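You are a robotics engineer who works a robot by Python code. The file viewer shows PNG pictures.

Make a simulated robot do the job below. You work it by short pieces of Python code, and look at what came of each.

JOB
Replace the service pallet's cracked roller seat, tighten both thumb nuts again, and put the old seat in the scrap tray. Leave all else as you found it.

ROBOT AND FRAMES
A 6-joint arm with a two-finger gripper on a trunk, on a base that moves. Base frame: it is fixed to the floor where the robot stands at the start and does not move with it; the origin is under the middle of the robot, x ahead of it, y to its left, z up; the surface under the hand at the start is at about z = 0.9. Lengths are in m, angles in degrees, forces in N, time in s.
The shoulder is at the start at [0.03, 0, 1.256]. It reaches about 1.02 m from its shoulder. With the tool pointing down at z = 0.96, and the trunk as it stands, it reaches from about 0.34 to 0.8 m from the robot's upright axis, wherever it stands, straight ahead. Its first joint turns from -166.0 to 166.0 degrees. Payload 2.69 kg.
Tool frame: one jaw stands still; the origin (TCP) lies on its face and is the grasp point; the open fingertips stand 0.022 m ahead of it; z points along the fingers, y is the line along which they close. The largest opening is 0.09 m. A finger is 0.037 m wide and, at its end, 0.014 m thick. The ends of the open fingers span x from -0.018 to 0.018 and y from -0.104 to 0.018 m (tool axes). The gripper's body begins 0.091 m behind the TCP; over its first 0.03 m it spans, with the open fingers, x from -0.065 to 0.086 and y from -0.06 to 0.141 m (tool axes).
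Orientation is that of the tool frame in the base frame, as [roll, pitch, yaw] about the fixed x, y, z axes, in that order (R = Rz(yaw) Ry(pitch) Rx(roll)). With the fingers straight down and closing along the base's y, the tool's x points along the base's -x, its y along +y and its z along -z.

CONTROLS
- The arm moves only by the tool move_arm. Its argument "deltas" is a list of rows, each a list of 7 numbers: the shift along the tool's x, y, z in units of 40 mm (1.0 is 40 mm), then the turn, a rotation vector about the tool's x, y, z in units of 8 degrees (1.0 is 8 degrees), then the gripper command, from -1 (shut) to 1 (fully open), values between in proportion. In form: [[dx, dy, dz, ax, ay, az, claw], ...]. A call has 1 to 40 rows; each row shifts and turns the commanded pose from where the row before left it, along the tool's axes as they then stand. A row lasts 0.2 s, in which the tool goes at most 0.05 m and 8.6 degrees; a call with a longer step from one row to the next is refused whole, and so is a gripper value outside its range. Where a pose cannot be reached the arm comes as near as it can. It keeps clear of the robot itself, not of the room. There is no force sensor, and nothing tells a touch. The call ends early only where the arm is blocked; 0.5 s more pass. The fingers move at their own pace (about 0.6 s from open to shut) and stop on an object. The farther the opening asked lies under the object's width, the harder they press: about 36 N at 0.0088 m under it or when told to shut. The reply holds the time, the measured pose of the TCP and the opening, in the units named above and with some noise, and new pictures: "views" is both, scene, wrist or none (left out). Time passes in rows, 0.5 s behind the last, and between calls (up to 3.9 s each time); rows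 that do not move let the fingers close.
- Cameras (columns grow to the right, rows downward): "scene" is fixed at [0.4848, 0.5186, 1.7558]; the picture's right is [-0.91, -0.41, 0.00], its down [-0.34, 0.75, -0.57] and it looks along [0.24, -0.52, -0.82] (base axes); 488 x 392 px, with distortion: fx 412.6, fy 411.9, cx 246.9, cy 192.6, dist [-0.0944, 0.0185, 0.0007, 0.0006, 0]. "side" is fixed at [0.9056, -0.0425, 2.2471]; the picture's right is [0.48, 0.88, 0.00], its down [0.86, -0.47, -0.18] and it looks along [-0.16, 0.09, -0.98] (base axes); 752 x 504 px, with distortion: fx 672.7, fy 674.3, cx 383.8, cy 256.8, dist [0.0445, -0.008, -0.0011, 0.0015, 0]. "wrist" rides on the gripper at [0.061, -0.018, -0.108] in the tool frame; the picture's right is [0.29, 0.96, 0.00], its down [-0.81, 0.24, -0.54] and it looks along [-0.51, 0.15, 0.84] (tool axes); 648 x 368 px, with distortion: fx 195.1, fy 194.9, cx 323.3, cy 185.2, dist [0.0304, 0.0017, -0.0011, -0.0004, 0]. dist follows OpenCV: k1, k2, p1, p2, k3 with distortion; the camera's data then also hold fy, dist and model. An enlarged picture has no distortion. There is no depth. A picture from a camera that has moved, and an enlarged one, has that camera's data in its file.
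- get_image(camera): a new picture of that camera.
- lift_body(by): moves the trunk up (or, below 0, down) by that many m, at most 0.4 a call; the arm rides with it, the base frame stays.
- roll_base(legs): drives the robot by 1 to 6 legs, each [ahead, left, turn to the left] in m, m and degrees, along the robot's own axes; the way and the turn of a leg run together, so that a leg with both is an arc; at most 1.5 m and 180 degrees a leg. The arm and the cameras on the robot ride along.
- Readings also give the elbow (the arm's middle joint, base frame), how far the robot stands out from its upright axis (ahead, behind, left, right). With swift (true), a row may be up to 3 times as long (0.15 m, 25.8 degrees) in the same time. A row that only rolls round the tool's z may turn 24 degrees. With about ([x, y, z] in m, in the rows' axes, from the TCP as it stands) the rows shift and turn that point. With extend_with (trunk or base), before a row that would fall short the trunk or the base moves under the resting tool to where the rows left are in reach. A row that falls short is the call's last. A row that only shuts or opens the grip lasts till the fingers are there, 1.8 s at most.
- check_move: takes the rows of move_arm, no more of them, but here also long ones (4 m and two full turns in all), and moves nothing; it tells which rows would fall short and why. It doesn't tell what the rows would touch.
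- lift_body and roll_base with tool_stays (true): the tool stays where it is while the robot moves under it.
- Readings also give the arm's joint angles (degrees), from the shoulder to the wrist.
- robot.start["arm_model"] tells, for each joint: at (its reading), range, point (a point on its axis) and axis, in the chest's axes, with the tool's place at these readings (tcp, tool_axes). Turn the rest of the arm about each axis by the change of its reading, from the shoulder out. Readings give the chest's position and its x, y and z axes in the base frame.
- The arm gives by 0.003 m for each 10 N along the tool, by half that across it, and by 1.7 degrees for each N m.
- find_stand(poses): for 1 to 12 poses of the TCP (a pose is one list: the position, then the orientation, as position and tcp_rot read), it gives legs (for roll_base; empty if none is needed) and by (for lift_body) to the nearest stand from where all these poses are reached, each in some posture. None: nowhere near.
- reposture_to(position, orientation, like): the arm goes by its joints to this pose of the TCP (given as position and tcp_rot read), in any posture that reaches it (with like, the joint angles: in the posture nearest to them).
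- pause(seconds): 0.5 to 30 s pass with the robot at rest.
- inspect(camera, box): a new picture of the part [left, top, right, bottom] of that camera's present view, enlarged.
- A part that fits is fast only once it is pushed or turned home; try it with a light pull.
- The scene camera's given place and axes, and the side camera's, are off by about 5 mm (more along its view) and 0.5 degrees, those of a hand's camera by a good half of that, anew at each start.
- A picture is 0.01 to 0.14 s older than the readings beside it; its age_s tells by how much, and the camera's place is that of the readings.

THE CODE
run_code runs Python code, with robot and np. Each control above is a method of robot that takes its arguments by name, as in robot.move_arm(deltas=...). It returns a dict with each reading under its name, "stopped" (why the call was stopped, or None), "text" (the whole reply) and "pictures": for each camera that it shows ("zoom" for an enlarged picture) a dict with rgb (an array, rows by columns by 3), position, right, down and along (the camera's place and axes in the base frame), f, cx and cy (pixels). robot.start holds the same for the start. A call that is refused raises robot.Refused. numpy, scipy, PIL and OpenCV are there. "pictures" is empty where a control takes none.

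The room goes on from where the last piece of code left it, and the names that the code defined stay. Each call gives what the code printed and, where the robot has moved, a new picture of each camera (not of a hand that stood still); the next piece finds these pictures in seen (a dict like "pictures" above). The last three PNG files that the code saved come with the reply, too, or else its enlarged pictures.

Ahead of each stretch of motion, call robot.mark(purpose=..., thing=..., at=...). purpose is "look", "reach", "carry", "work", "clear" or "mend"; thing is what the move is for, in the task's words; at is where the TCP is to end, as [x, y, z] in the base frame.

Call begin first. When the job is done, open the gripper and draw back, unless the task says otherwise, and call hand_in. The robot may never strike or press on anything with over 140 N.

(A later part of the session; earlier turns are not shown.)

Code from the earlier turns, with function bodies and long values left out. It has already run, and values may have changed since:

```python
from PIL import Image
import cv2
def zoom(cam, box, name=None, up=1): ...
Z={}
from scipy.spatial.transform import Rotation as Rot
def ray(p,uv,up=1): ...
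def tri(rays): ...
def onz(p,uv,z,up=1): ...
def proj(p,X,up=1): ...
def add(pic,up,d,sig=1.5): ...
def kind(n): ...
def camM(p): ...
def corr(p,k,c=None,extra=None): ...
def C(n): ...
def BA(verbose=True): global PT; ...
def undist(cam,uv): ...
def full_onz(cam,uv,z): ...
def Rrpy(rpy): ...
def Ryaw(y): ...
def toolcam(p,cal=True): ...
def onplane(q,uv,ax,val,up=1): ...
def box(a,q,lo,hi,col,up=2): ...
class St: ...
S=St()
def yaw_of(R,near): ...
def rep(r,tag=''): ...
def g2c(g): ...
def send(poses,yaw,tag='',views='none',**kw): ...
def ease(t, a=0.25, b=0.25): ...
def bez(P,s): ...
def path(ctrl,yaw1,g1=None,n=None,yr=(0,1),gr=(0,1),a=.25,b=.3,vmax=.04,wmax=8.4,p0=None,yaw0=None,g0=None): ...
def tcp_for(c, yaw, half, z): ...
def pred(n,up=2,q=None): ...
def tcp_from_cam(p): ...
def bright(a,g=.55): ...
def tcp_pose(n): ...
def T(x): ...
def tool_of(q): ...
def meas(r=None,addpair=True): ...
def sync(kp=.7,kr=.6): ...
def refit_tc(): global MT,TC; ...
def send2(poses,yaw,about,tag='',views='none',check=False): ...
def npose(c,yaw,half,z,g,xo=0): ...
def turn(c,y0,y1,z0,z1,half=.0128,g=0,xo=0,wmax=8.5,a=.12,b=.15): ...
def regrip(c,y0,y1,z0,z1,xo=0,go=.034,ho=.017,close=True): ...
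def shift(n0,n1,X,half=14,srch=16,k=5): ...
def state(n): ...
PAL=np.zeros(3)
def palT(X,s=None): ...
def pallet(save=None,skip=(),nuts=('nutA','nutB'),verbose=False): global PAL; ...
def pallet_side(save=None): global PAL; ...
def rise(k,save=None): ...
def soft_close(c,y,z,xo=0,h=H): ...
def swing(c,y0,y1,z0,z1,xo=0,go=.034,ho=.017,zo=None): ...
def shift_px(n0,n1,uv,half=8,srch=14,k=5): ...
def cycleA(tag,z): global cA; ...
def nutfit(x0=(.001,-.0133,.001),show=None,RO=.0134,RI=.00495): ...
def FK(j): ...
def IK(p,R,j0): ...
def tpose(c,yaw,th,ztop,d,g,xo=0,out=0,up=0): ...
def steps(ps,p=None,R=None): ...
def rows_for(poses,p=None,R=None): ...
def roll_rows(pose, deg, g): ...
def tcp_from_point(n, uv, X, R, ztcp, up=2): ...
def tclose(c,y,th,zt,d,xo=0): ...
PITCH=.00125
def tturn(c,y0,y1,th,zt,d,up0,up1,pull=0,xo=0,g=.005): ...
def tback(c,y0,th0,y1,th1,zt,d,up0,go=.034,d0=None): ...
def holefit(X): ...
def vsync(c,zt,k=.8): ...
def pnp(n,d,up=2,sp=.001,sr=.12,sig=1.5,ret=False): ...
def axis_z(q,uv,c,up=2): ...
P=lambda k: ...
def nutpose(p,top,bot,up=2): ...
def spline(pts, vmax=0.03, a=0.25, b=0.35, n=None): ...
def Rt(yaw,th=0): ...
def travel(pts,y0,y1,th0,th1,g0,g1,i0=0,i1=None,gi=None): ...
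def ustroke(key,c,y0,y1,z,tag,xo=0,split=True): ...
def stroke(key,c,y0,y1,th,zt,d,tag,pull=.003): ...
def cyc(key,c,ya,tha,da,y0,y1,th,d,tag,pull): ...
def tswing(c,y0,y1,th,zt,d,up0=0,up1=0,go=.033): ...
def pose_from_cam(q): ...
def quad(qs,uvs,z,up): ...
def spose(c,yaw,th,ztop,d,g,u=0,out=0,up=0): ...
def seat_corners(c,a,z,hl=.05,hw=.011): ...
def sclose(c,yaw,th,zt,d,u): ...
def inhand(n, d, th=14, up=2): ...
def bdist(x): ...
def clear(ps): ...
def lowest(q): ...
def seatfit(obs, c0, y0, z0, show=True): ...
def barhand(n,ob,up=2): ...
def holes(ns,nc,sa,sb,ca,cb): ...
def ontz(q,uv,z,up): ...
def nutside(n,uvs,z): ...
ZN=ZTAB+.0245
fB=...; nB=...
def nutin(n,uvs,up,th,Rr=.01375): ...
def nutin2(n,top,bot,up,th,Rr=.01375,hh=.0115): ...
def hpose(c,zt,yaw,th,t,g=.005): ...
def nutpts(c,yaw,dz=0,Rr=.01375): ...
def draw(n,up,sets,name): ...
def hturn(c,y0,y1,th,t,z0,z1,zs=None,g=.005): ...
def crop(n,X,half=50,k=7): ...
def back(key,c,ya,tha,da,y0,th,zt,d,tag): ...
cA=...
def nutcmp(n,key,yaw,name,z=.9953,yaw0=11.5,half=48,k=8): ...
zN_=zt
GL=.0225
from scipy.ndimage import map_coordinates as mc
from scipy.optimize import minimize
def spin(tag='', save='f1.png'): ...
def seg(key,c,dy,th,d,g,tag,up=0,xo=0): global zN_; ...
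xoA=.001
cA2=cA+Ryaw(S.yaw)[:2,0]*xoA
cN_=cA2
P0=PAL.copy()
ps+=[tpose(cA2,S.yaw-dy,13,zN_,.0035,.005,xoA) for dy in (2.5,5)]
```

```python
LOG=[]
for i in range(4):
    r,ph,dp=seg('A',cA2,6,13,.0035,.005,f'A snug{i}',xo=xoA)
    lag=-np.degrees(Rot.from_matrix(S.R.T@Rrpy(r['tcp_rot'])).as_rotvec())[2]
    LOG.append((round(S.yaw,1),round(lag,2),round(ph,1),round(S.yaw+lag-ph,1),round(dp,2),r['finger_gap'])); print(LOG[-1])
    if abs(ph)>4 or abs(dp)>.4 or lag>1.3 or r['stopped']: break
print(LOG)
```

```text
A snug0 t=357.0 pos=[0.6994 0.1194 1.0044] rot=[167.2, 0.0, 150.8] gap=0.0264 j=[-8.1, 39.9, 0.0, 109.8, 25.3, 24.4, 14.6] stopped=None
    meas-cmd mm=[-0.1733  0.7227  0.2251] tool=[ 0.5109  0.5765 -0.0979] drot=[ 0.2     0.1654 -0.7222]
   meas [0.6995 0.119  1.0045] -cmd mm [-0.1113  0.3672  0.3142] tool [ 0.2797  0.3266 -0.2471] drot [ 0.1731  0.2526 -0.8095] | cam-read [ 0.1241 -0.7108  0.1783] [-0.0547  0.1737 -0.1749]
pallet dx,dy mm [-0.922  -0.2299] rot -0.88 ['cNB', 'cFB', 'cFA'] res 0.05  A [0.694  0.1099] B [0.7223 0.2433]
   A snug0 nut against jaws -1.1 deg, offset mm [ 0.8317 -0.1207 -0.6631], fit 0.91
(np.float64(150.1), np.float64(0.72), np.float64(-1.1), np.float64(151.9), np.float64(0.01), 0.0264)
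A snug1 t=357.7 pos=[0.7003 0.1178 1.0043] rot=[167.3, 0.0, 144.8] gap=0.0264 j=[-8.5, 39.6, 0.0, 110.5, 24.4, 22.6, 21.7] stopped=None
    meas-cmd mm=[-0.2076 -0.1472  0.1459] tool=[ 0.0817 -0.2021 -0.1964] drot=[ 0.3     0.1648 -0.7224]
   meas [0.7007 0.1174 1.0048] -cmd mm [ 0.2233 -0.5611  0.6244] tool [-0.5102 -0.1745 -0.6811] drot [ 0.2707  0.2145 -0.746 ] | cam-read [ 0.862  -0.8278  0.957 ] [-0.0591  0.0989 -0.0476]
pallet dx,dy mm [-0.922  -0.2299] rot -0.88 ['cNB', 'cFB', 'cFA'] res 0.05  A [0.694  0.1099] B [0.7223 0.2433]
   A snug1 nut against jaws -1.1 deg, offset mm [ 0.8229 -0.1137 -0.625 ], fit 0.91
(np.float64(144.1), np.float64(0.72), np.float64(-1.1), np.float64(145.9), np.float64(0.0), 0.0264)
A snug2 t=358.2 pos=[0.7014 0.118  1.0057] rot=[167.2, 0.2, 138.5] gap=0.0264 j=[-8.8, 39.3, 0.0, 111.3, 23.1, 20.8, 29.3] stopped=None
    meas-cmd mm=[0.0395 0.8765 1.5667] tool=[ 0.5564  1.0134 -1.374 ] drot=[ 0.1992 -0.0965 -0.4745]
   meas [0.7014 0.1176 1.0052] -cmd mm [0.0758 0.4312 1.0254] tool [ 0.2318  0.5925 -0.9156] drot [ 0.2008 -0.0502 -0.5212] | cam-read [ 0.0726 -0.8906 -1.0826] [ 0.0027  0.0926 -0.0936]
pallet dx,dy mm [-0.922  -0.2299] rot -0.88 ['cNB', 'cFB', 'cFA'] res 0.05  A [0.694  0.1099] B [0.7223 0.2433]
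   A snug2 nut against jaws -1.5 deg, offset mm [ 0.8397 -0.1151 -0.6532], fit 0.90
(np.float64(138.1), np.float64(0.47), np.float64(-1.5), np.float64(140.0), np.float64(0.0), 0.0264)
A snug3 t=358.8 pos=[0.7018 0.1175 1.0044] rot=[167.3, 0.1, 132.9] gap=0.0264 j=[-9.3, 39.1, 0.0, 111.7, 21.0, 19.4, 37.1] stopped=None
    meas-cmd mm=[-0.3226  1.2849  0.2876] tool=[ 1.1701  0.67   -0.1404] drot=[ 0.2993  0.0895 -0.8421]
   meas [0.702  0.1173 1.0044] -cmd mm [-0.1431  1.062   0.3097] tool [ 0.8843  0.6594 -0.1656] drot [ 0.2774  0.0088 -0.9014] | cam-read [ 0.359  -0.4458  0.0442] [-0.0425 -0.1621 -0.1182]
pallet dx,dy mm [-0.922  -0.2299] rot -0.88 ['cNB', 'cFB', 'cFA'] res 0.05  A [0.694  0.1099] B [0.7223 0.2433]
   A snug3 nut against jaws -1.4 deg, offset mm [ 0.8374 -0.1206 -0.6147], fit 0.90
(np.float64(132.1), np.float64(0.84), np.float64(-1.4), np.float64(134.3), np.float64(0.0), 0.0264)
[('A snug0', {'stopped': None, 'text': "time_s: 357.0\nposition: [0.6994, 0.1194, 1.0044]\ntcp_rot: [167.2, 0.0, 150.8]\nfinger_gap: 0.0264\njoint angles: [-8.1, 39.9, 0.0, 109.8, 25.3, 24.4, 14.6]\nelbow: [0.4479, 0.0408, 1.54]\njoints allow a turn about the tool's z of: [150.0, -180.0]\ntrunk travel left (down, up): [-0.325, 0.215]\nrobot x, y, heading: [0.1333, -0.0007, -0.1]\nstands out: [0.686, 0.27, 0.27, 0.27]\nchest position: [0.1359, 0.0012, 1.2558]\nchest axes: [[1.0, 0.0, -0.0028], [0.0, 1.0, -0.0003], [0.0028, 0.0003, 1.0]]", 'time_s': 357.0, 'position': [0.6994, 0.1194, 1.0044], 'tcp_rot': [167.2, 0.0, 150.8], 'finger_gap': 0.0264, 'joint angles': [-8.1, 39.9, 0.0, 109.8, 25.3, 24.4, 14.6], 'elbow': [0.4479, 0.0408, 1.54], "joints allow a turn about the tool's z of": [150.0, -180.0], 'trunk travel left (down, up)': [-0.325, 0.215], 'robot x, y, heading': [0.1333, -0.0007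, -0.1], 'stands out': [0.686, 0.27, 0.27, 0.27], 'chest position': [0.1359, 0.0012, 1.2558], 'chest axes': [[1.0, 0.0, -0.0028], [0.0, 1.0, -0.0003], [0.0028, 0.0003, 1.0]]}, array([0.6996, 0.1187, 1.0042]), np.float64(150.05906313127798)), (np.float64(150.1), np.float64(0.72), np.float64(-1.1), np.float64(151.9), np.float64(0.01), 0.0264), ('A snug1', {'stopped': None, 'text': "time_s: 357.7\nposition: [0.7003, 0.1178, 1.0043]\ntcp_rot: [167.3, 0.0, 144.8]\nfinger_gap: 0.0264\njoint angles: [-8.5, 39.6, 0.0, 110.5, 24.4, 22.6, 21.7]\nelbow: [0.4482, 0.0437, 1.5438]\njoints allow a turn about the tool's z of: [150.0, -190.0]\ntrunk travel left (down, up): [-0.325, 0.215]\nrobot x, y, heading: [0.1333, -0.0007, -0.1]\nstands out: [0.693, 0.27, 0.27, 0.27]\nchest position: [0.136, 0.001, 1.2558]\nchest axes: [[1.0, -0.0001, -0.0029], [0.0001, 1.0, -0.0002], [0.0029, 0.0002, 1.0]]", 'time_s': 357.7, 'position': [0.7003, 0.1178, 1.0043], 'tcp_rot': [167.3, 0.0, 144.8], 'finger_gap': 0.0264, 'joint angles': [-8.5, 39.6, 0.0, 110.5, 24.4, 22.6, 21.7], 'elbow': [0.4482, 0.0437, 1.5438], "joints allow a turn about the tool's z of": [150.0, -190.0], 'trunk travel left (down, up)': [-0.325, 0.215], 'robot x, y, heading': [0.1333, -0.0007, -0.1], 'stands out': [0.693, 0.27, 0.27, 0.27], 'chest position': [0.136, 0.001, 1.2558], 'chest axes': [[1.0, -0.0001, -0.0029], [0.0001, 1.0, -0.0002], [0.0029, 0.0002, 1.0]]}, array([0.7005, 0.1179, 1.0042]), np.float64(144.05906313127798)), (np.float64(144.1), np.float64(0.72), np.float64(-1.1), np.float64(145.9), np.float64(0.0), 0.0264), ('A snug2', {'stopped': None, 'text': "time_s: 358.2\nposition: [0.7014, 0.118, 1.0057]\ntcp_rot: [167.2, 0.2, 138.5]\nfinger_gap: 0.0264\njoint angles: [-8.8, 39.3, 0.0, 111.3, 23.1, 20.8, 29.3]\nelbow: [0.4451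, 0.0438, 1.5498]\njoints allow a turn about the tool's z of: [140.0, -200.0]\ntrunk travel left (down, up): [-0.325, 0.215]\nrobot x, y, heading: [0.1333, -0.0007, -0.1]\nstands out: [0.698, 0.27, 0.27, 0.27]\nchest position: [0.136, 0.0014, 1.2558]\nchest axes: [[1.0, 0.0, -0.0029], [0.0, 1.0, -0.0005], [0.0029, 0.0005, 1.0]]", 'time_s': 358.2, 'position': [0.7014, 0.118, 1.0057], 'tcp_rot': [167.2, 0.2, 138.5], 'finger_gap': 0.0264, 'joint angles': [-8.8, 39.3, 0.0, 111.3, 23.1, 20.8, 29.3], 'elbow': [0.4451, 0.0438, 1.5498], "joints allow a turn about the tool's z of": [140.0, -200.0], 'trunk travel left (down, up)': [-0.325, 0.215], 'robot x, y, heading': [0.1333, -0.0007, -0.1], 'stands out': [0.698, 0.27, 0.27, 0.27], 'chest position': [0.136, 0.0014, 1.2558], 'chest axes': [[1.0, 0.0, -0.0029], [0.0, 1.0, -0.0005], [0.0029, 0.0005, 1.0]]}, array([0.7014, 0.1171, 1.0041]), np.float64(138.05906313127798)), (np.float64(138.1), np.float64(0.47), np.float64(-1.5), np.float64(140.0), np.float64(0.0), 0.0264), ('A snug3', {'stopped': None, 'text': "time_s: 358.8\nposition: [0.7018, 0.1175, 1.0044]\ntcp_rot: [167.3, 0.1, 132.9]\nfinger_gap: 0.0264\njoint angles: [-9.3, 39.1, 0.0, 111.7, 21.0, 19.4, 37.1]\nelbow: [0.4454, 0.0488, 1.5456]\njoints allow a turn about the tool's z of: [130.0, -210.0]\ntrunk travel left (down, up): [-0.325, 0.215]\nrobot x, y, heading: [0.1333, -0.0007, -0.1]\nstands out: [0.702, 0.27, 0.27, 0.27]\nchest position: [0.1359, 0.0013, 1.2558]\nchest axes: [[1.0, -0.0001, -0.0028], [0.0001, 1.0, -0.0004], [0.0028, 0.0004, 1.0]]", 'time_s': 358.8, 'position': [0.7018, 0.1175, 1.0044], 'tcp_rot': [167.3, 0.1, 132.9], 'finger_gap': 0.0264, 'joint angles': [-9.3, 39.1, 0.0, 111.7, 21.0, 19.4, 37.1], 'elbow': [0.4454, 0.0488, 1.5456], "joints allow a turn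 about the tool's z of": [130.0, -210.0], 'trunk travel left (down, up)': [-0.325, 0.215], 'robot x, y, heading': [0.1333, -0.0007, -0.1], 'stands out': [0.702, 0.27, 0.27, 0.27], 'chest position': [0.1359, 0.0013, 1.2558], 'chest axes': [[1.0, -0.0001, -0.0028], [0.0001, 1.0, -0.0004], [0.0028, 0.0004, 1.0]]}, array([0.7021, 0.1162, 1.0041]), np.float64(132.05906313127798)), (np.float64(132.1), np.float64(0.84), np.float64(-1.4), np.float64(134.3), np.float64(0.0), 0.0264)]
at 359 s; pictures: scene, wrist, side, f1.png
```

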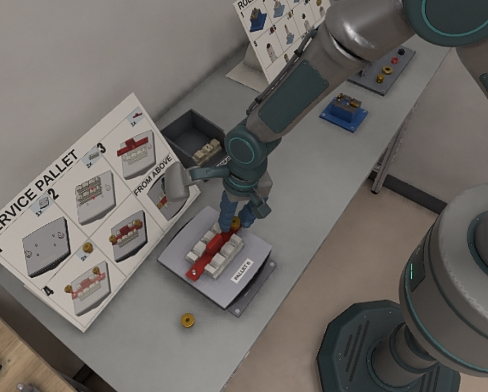

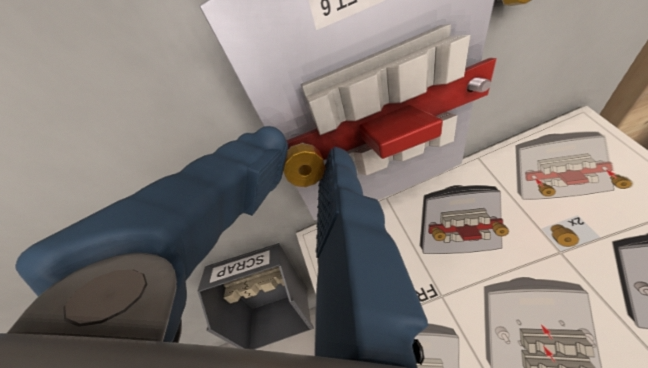

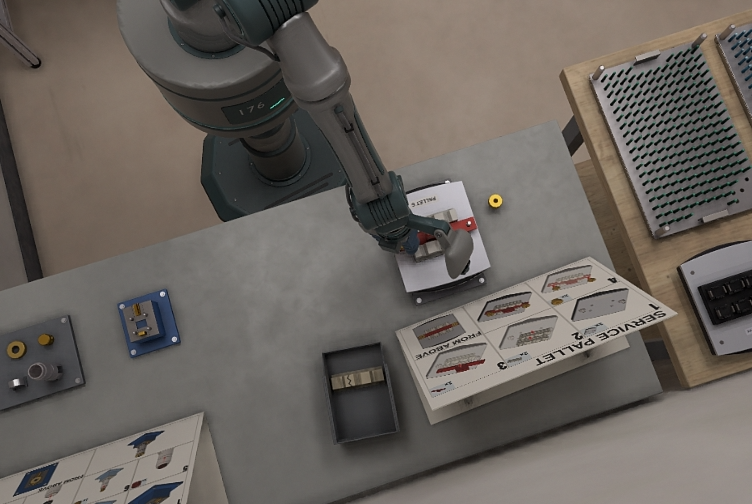

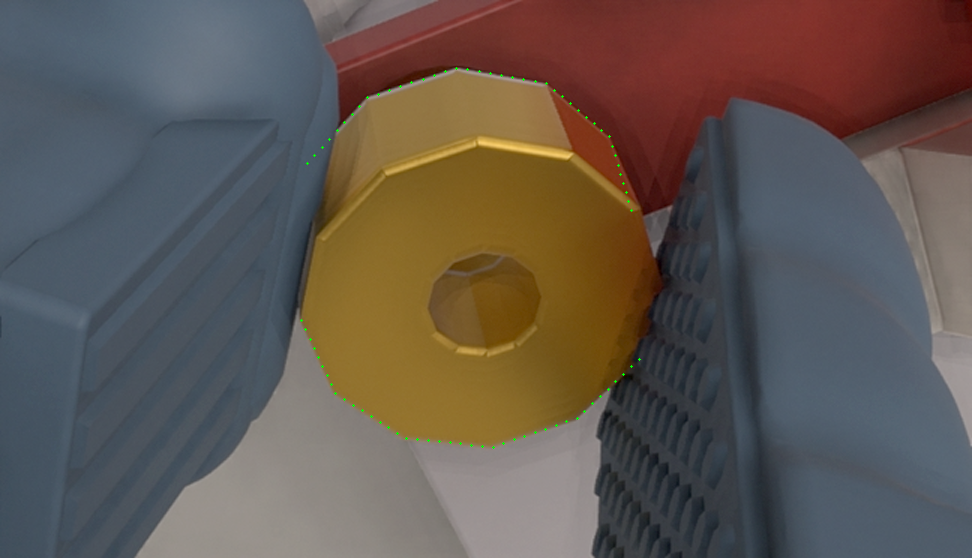

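```python
rise('nutA')
SN=[]
def snug(key,c,n,dy,th,d,xo,fn=None):
    for i in range(n):
        r,ph,dp=(fn or seg)(key,c,dy,th,d,.005,f'{key} snug',xo=xo)
        lag=-np.degrees(Rot.from_matrix(S.R.T@Rrpy(r['tcp_rot'])).as_rotvec())[2]
        SN.append([key]+[round(float(v),2) for v in (S.yaw,lag,ph,S.yaw+lag-ph,dp,r['finger_gap']*1000)]); print('  >> yaw, lag, slip, nut, pallet, gap',SN[-1])
        if abs(ph)>3.2 or abs(dp)>.3 or lag>1.3 or r['stopped']: return True
    return False
done=snug('A',cA2,6,6,13,.0035,xoA); print(done)
rise('nutA'); nutcmp('sc_now','nutA',SN[-1][4],'cmp.png')
```

```text
nutA rise mm -0.11 side px 0.83 match 0.64
A snug t=359.4 pos=[0.7027 0.117  1.004 ] rot=[167.4, 0.3, 126.7] gap=0.0264 j=[-9.7, 39.0, 0.0, 112.0, 17.8, 18.3, 46.5] stopped=None
    meas-cmd mm=[-0.0855  1.768  -0.0916] tool=[1.4796 0.926  0.3078] drot=[ 0.3983 -0.1505 -0.6915]
   meas [0.7029 0.116  1.0045] -cmd mm [0.1483 0.7508 0.3696] tool [ 0.5197  0.6306 -0.2337] drot [ 0.3962 -0.1181 -0.7512] | cam-read [ 0.4677 -2.0343  0.9223] [-0.0049  0.0645 -0.1196]
pallet dx,dy mm [-0.922  -0.2299] rot -0.88 ['cNB', 'cFB', 'cFA'] res 0.05  A [0.694  0.1099] B [0.7223 0.2433]
   A snug nut against jaws -1.4 deg, offset mm [ 0.8357 -0.1194 -0.6098], fit 0.91
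  >> yaw, lag, slip, nut, pallet, gap ['A', 126.06, 0.69, -1.39, 128.14, 0.0, 26.4]
A snug t=359.9 pos=[0.7028 0.1153 1.0043] rot=[167.3, 0.4, 121.1] gap=0.0264 j=[-10.2, 38.8, 0.0, 112.4, 14.4, 17.3, 55.8] stopped=None
    meas-cmd mm=[-0.5421  1.1149  0.2292] tool=[ 1.2365  0.1386 -0.2033] drot=[ 0.2964 -0.1585 -1.1038]
   meas [0.7025 0.115  1.0046] -cmd mm [-0.8362  0.7823  0.5339] tool [ 1.0959 -0.2033 -0.5949] drot [ 0.3761 -0.1123 -1.0673] | cam-read [-0.5882 -0.6653  0.6093] [0.1587 0.094  0.0726]
pallet dx,dy mm [-0.922  -0.2299] rot -0.88 ['cNB', 'cFB', 'cFA'] res 0.05  A [0.694  0.1099] B [0.7223 0.2433]
   A snug nut against jaws -1.3 deg, offset mm [ 0.8493 -0.1161 -0.6282], fit 0.90
  >> yaw, lag, slip, nut, pallet, gap ['A', 120.06, 1.1, -1.34, 122.5, 0.0, 26.4]
A snug t=360.5 pos=[0.704  0.1132 1.004 ] rot=[167.3, 0.3, 114.7] gap=0.0264 j=[-10.7, 38.6, 0.0, 112.7, 9.7, 16.3, 67.0] stopped=None
    meas-cmd mm=[ 0.2138  0.1144 -0.0499] tool=[0.0173 0.2244 0.1031] drot=[ 0.2983 -0.1499 -0.6916]
   meas [0.7032 0.1134 1.0044] -cmd mm [-0.6291  0.3484  0.3158] tool [ 0.5746 -0.3503 -0.405 ] drot [ 0.3321 -0.1343 -0.6542] | cam-read [-1.6858  0.468   0.7314] [0.0674 0.0318 0.0747]
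pallet dx,dy mm [-0.922  -0.2299] rot -0.88 ['cNB', 'cFB', 'cFA'] res 0.05  A [0.694  0.1099] B [0.7223 0.2433]
   A snug nut against jaws -1.5 deg, offset mm [ 0.8276 -0.0707 -0.5908], fit 0.90
  >> yaw, lag, slip, nut, pallet, gap ['A', 114.06, 0.69, -1.47, 116.22, 0.0, 26.4]
A snug t=361.1 pos=[0.7051 0.1125 1.0046] rot=[167.2, 0.5, 109.1] gap=0.0264 j=[-11.2, 38.6, 0.0, 112.9, 5.1, 15.7, 77.3] stopped=None
    meas-cmd mm=[0.9871 0.5542 0.5709] tool=[ 0.2209  1.2102 -0.3065] drot=[ 0.1955 -0.255  -1.1263]
   meas [0.7045 0.113  1.0044] -cmd mm [0.4255 1.037  0.4033] tool [ 0.854   0.7981 -0.2296] drot [ 0.2077 -0.2008 -1.0769] | cam-read [-1.1232  0.9656 -0.3352] [0.0237 0.1087 0.0986]
pallet dx,dy mm [-0.922  -0.2299] rot -0.88 ['cNB', 'cFB', 'cFA'] res 0.05  A [0.694  0.1099] B [0.7223 0.2433]
   A snug nut against jaws -1.3 deg, offset mm [ 0.8577 -0.0854 -0.5837], fit 0.90
  >> yaw, lag, slip, nut, pallet, gap ['A', 108.06, 1.13, -1.31, 110.49, 0.0, 26.4]
A snug t=361.6 pos=[0.7046 0.1111 1.0044] rot=[167.0, 0.1, 102.8] gap=0.0264 j=[-11.5, 38.5, 0.0, 113.0, 0.9, 15.4, 87.9] stopped=None
    meas-cmd mm=[0.2813 0.3219 0.3917] tool=[ 0.256   0.4217 -0.3047] drot=[-0.0006  0.0692 -0.7444]
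   meas [0.705  0.1111 1.005 ] -cmd mm [0.6764 0.3044 1.0273] tool [ 0.1564  0.9376 -0.8379] drot [ 0.0588  0.1082 -0.762 ] | cam-read [ 0.7901 -0.035   1.2712] [ 0.1184  0.0788 -0.035 ]
pallet dx,dy mm [-0.922  -0.2299] rot -0.88 ['cNB', 'cFB', 'cFA'] res 0.05  A [0.694  0.1099] B [0.7223 0.2433]
   A snug nut against jaws -2.2 deg, offset mm [ 0.8764 -0.1157 -0.4581], fit 0.91
  >> yaw, lag, slip, nut, pallet, gap ['A', 102.06, 0.74, -2.21, 105.01, 0.0, 26.4]
A snug t=362.2 pos=[0.7039 0.1116 1.0042] rot=[167.0, 0.0, 96.8] gap=0.0264 j=[-11.9, 38.5, 0.0, 113.1, -4.4, 15.3, 99.3] stopped=None
    meas-cmd mm=[-0.5013  2.0048  0.2126] tool=[ 2.0465 -0.2317 -0.2716] drot=[-0.      0.1667 -0.7219]
   meas [0.7044 0.1107 1.0043] -cmd mm [0.0053 1.1513 0.3013] tool [ 1.1443  0.1913 -0.265 ] drot [ 0.0033  0.1872 -0.7245] | cam-read [ 1.0131 -1.7069  0.1774] [ 0.0063  0.0411 -0.0052]
pallet dx,dy mm [-0.984  -0.2256] rot -0.91 ['cNB', 'cFB'] res 0.00  A [0.6939 0.1099] B [0.7222 0.2433]
   A snug nut against jaws -2.6 deg, offset mm [ 1.067  -0.1263 -0.4488], fit 0.92
  >> yaw, lag, slip, nut, pallet, gap ['A', 96.06, 0.72, -2.62, 99.4, -0.03, 26.4]
False
  nutA rise mm 20.83 side px -0.94 match 0.48
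at 362 s; pictures: scene, wrist, side, f1.png, cmp.png
```

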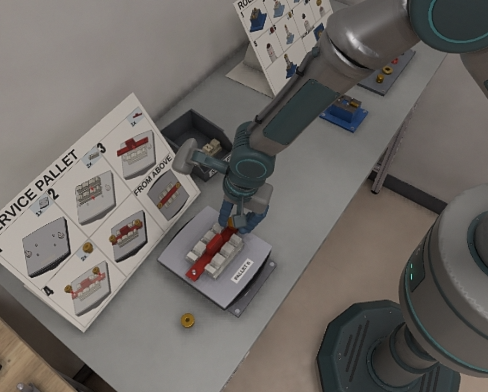

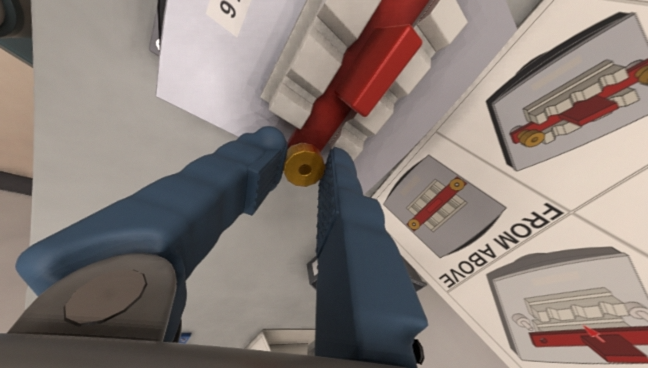

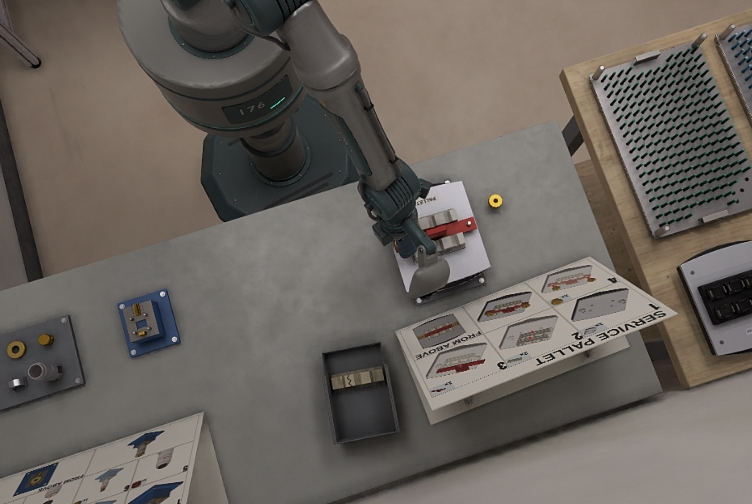

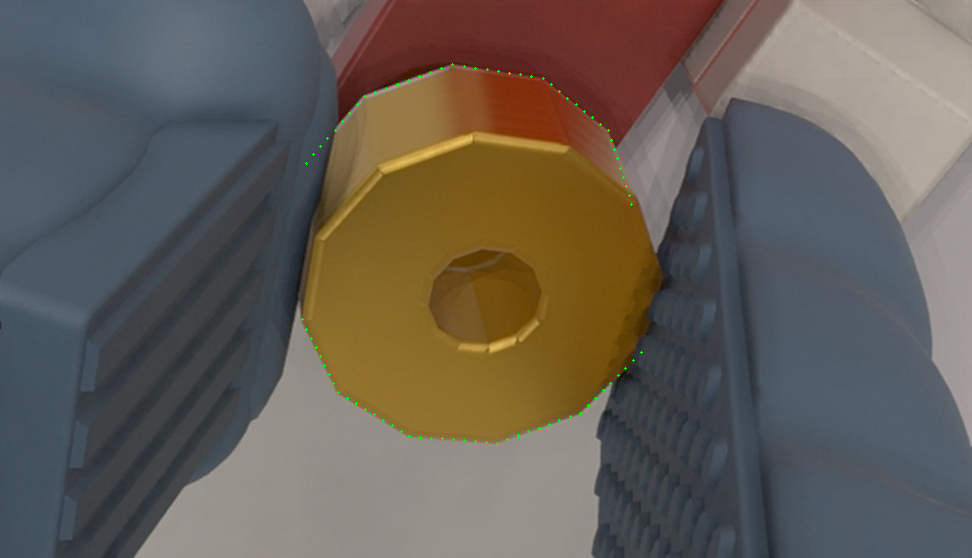

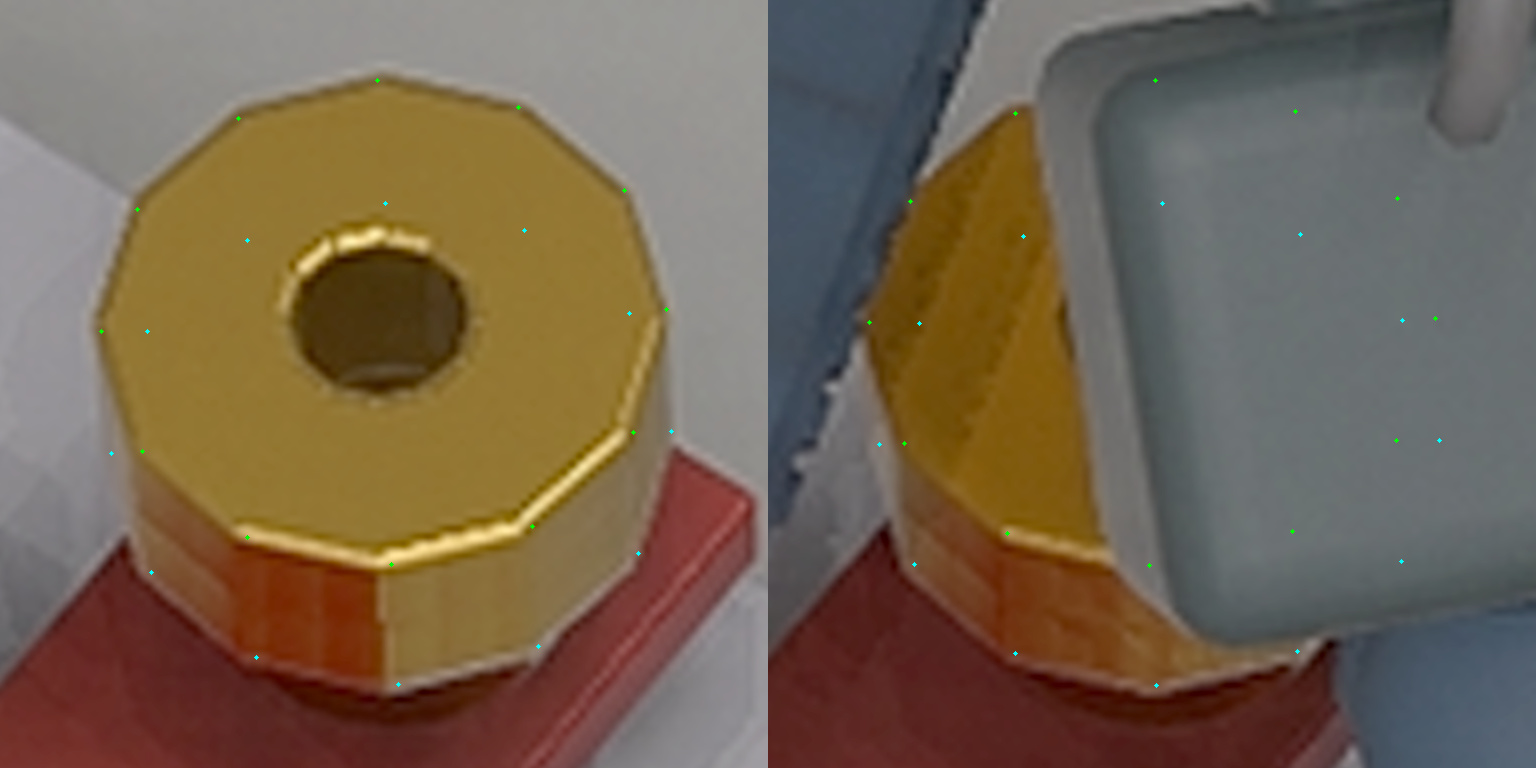

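```python
def snug(key,c,n,dy,th,d,xo,fn=None,smax=4.5):
    for i in range(n):
        r,ph,dp=(fn or seg)(key,c,dy,th,d,.005,f'{key} snug',xo=xo)
        lag=-np.degrees(Rot.from_matrix(S.R.T@Rrpy(r['tcp_rot'])).as_rotvec())[2]
        SN.append([key]+[round(float(v),2) for v in (S.yaw,lag,ph,S.yaw+lag-ph,dp,r['finger_gap']*1000)]); print('  >> yaw, lag, slip, nut, pallet, gap',SN[-1])
        if abs(ph)>smax or abs(dp)>.3 or lag>1.6 or r['stopped']: return True
    return False
zN_+=.0002
done=snug('A',cA2,4,8,13,.0035,xoA); print(done)
Z['sc_now']=zoom('scene',[175,212,256,282]); nutcmp('sc_now','nutA',SN[-1][4],'cmp.png')
```

```text
A snug t=363.0 pos=[0.7051 0.1078 1.0039] rot=[167.1, 0.1, 88.7] gap=0.0264 j=[-12.6, 38.6, 0.0, 112.8, -11.3, 16.2, 114.4] stopped=None
    meas-cmd mm=[ 0.7816 -0.217  -0.2597] tool=[-0.1904  0.7099  0.4304] drot=[ 0.0994  0.0462 -0.647 ]
   meas [0.7042 0.1078 1.004 ] -cmd mm [-0.1583 -0.2444 -0.1321] tool [-0.2496 -0.1758  0.095 ] drot [ 0.1333  0.0377 -0.7048] | cam-read [-1.8798 -0.0547  0.255 ] [ 0.0678 -0.0167 -0.1154]
pallet dx,dy mm [-0.984  -0.2256] rot -0.91 ['cNB', 'cFB'] res 0.00  A [0.6939 0.1099] B [0.7222 0.2433]
   A snug nut against jaws -3.7 deg, offset mm [ 1.2442 -0.1348 -0.3117], fit 0.92
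  >> yaw, lag, slip, nut, pallet, gap ['A', 88.06, 0.65, -3.71, 92.42, 0.0, 26.4]
A snug t=363.5 pos=[0.7035 0.1073 1.004 ] rot=[167.0, 0.1, 80.8] gap=0.0264 j=[-13.3, 38.7, 0.0, 112.6, -16.9, 17.2, 128.1] stopped=None
    meas-cmd mm=[-0.5167  0.8343 -0.1319] tool=[ 0.7326 -0.6659 -0.0184] drot=[-0.0006  0.0692 -0.7444]
   meas [0.7041 0.1068 1.004 ] -cmd mm [ 0.0832  0.3664 -0.1218] tool [ 0.3752 -0.0092  0.1229] drot [ 0.0071  0.1157 -0.7384] | cam-read [ 1.1998 -0.9359  0.0202] [0.0149 0.093  0.012 ]
pallet dx,dy mm [-0.984  -0.2256] rot -0.91 ['cNB', 'cFB'] res 0.00  A [0.6939 0.1099] B [0.7222 0.2433]
   A snug nut against jaws -4.7 deg, offset mm [ 1.4213 -0.1224 -0.3544], fit 0.92
  >> yaw, lag, slip, nut, pallet, gap ['A', 80.06, 0.74, -4.66, 85.46, 0.0, 26.4]
True
at 364 s; pictures: scene, wrist, side, f1.png, cmp.png
```

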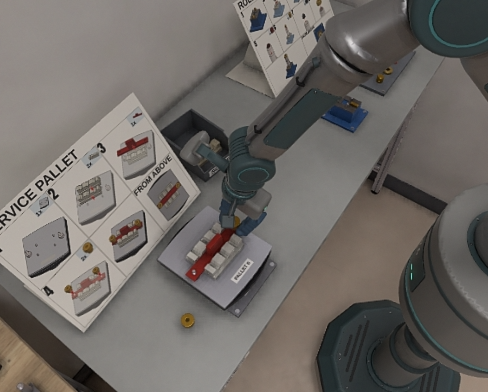

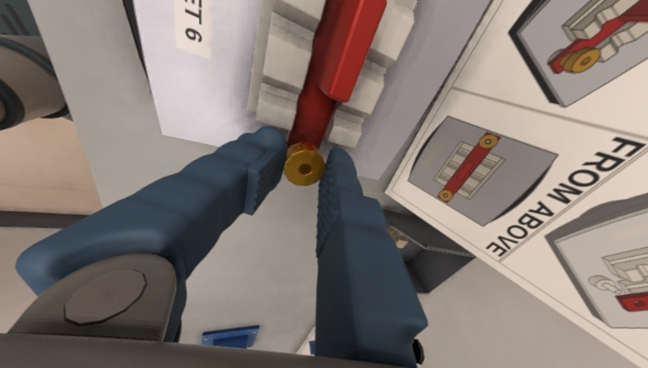

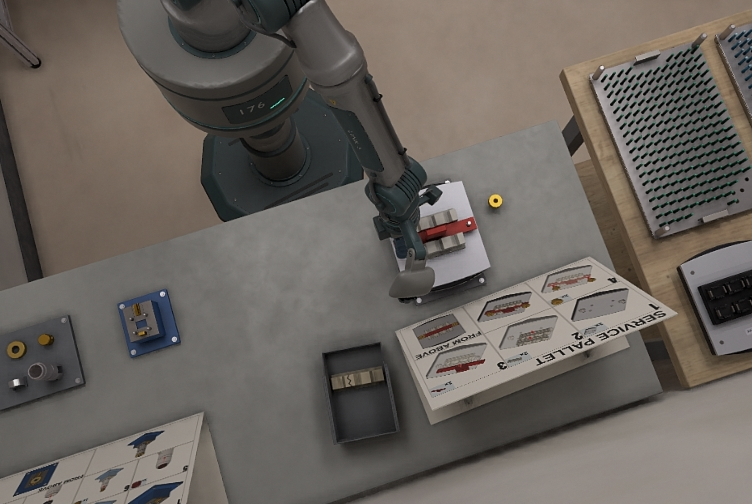

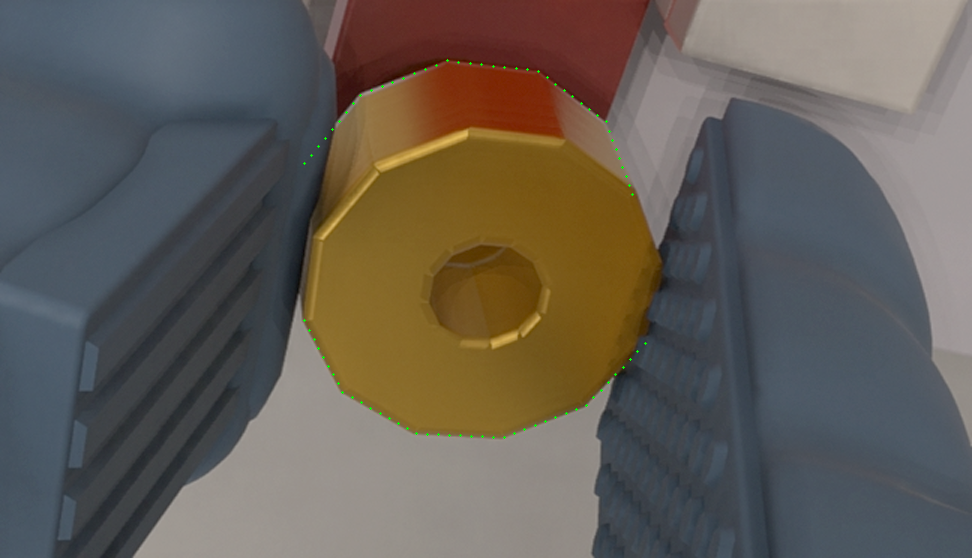

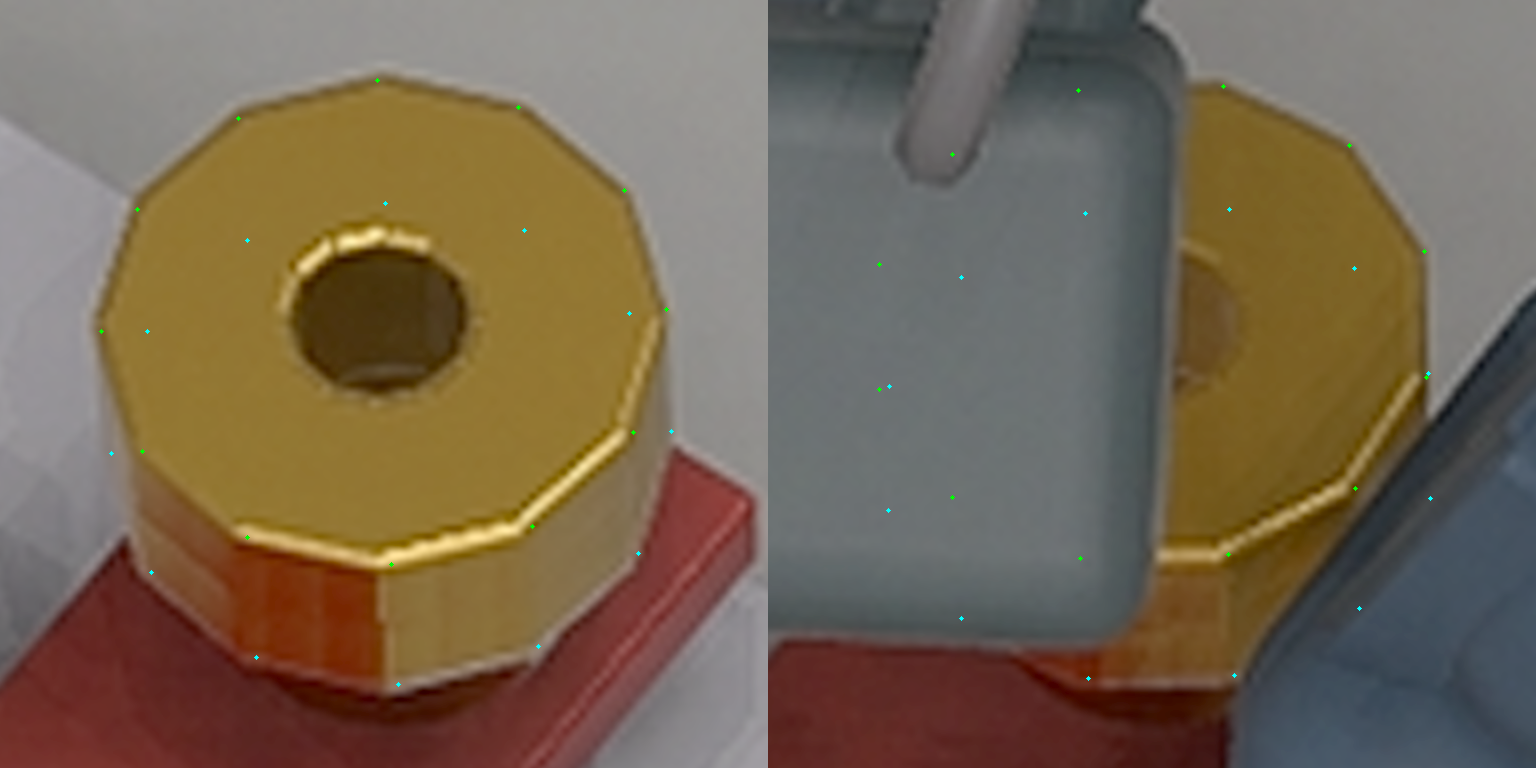

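```python
y0=S.yaw; ynut=SN[-1][4]
rel=[tpose(cA2,y0,13,zN_,.0035,.022,xoA,0,0),tpose(cA2,y0,13,zN_,.0035,.032,xoA,.0005,0),tpose(cA2,y0,13,zN_,.0035,.033,xoA,.003,.002)]
yBn=360+fB; gBn=tpose(nB,yBn,7,ZN-.0005,.0033,.034); hovB=tpose(nB,yBn,7,ZN-.0005,.0033,.035,0,.004,.028)
a0=rel[-1][0]+Ryaw(y0)[:,1]*.0005
pts=spline([a0,a0+[0,0,.05],a0+[0,0,.065],a0+[-.01,.03,.06],hovB[0]+[-.01,-.03,.11],hovB[0]+[0,0,.09],hovB[0]+[0,0,.04],hovB[0]],n=40,a=.06,b=.25)
tr=travel(pts,y0,yBn,13,7,.033,.035,i0=3,i1=39)
for q in (rel+tr)[::2]: print(np.round(q[0],4),round(clear([q]),3))
print(max(s[1] for s in steps(rel+tr)),[s[0] for s in steps(rel+tr)])
_p,_R=S.p,S.R; ck=robot.check_move(deltas=rows_for(rel[-1:]+tr[1:]))['text']; print(ck)
```

```text
[0.704  0.1065 1.0041] 0.1
[0.707  0.1059 1.0061] 0.099
[0.7075 0.1059 1.0137] 0.102
[0.7073 0.1066 1.0314] 0.11
[0.7064 0.1125 1.0483] 0.116
[0.7048 0.1274 1.058 ] 0.13
[0.7036 0.145  1.0617] 0.154
[0.7027 0.163  1.0628] 0.185
[0.7022 0.1811 1.0626] 0.194
[0.7019 0.1992 1.0613] 0.177
[0.7019 0.2171 1.059 ] 0.166
[0.7021 0.2349 1.0556] 0.161
[0.7025 0.2523 1.0507] 0.162
[0.7033 0.2691 1.044 ] 0.17
[0.7042 0.2845 1.0346] 0.17
[0.7054 0.2971 1.0217] 0.154
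[0.7063 0.3052 1.0057] 0.143
[0.7069 0.3086 0.9898] 0.135
[0.7071 0.3096 0.9772] 0.131
[0.7071 0.3098 0.9681] 0.137
[0.7071 0.3098 0.9627] 0.143
[0.7071 0.3098 0.9609] 0.119
8.4 [0.0, 0.5, 3.2, 2.0, 5.7, 8.7, 9.0, 9.0, 9.0, 9.0, 9.0, 9.0, 9.0, 9.0, 9.0, 9.0, 9.0, 9.0, 9.0, 9.0, 9.0, 9.0, 9.0, 9.0, 9.0, 9.0, 9.0, 9.0, 9.0, 9.0, 9.0, 9.0, 9.0, 8.6, 7.7, 6.8, 5.9, 5.0, 4.1, 3.2, 2.3, 1.4, 0.5]
every row is in reach
at 364 s; pictures: scene, wrist, side
```

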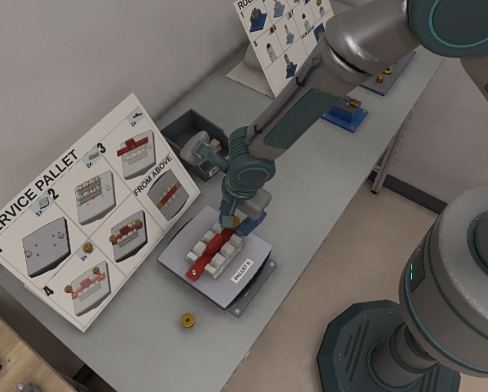

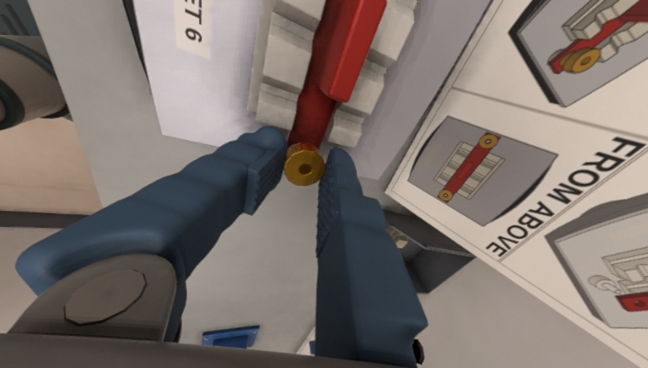

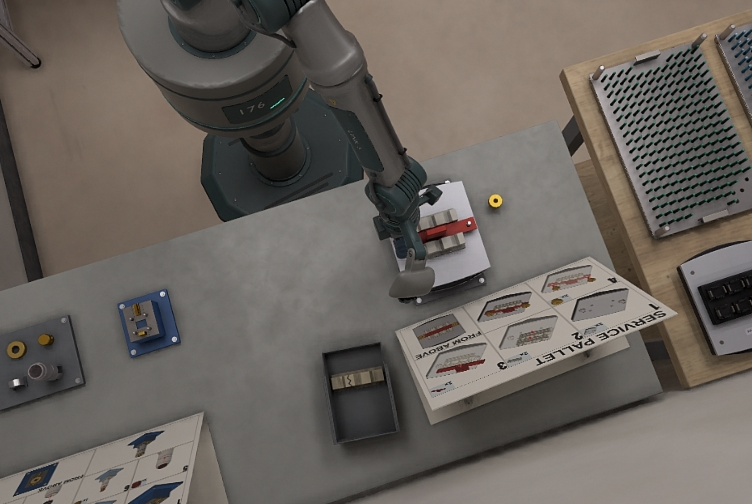

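```python
robot.mark(purpose='clear',thing='thumb nut',at=rel[-1][0].tolist())
r=send(rel,y0,'release A')
if r['finger_gap']>.031:
    robot.mark(purpose='reach',thing='second thumb nut',at=gBn[0].tolist())
    r=send(tr,yBn,'to nut B'); p,R=meas(); pallet_side()
    X=np.r_[nB[:2],ZN-.0005]; Xt,sc=holefit(R.T@(X-p)); print(Xt,sc,'TCP by nut',X-R@Xt,'cmd',S.p)
    Z['wr_c1']=zoom('wrist',[200,70,410,220],'wr_c1.png',2)
    rise('nutA','sc_c1.png'); nutcmp('sc_now','nutA',ynut,'cmp.png')
    Z['si_c1']=zoom('side',[384,231,420,259]); Z['sc_c1']=Z['sc_now']
```

```text
release A t=365.4 pos=[0.7082 0.1057 1.0065] rot=[166.9, -0.1, 80.5] gap=0.033 j=[-13.1, 38.8, 0.0, 112.0, -16.5, 17.7, 128.0] stopped=None
    meas-cmd mm=[ 1.2283 -0.2478  0.3681] tool=[-0.032   1.3034 -0.0769] drot=[-0.0996  0.197  -0.407 ]
to nut B t=374.0 pos=[0.7062 0.3115 0.9596] rot=[172.8, 0.2, 22.9] gap=0.0345 j=[-32.4, 54.8, 0.0, 84.7, -10.6, 42.1, -162.5] stopped=None
    meas-cmd mm=[-0.9447  1.6906 -1.279 ] tool=[-0.2281 -2.0647  1.0351] drot=[-0.2008 -0.1409 -0.487 ]
   meas [0.7064 0.3113 0.9596] -cmd mm [-0.7158  1.4552 -1.2822] tool [-0.1063 -1.7624  1.0754] drot [-0.2022 -0.069  -0.5131] | cam-read [ 0.4578 -0.4708 -0.0064] [-0.0034  0.1438 -0.0518]
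pallet dx,dy mm [-0.9327 -0.1806] rot -0.89 ['cNA', 'cNB', 'cFB', 'cFA'] res 0.03  A [0.6939 0.11  ] B [0.7223 0.2434]
[ 0.0015 -0.02    0.0299] 0.9886403679847717 TCP by nut [0.7058 0.3098 0.9596] cmd [0.7071 0.3098 0.9609]
  nutA rise mm -0.14 side px 20.67 match 0.34
at 374 s; pictures: scene, wrist, side, wr_c1.png, sc_c1.png, cmp.png
```

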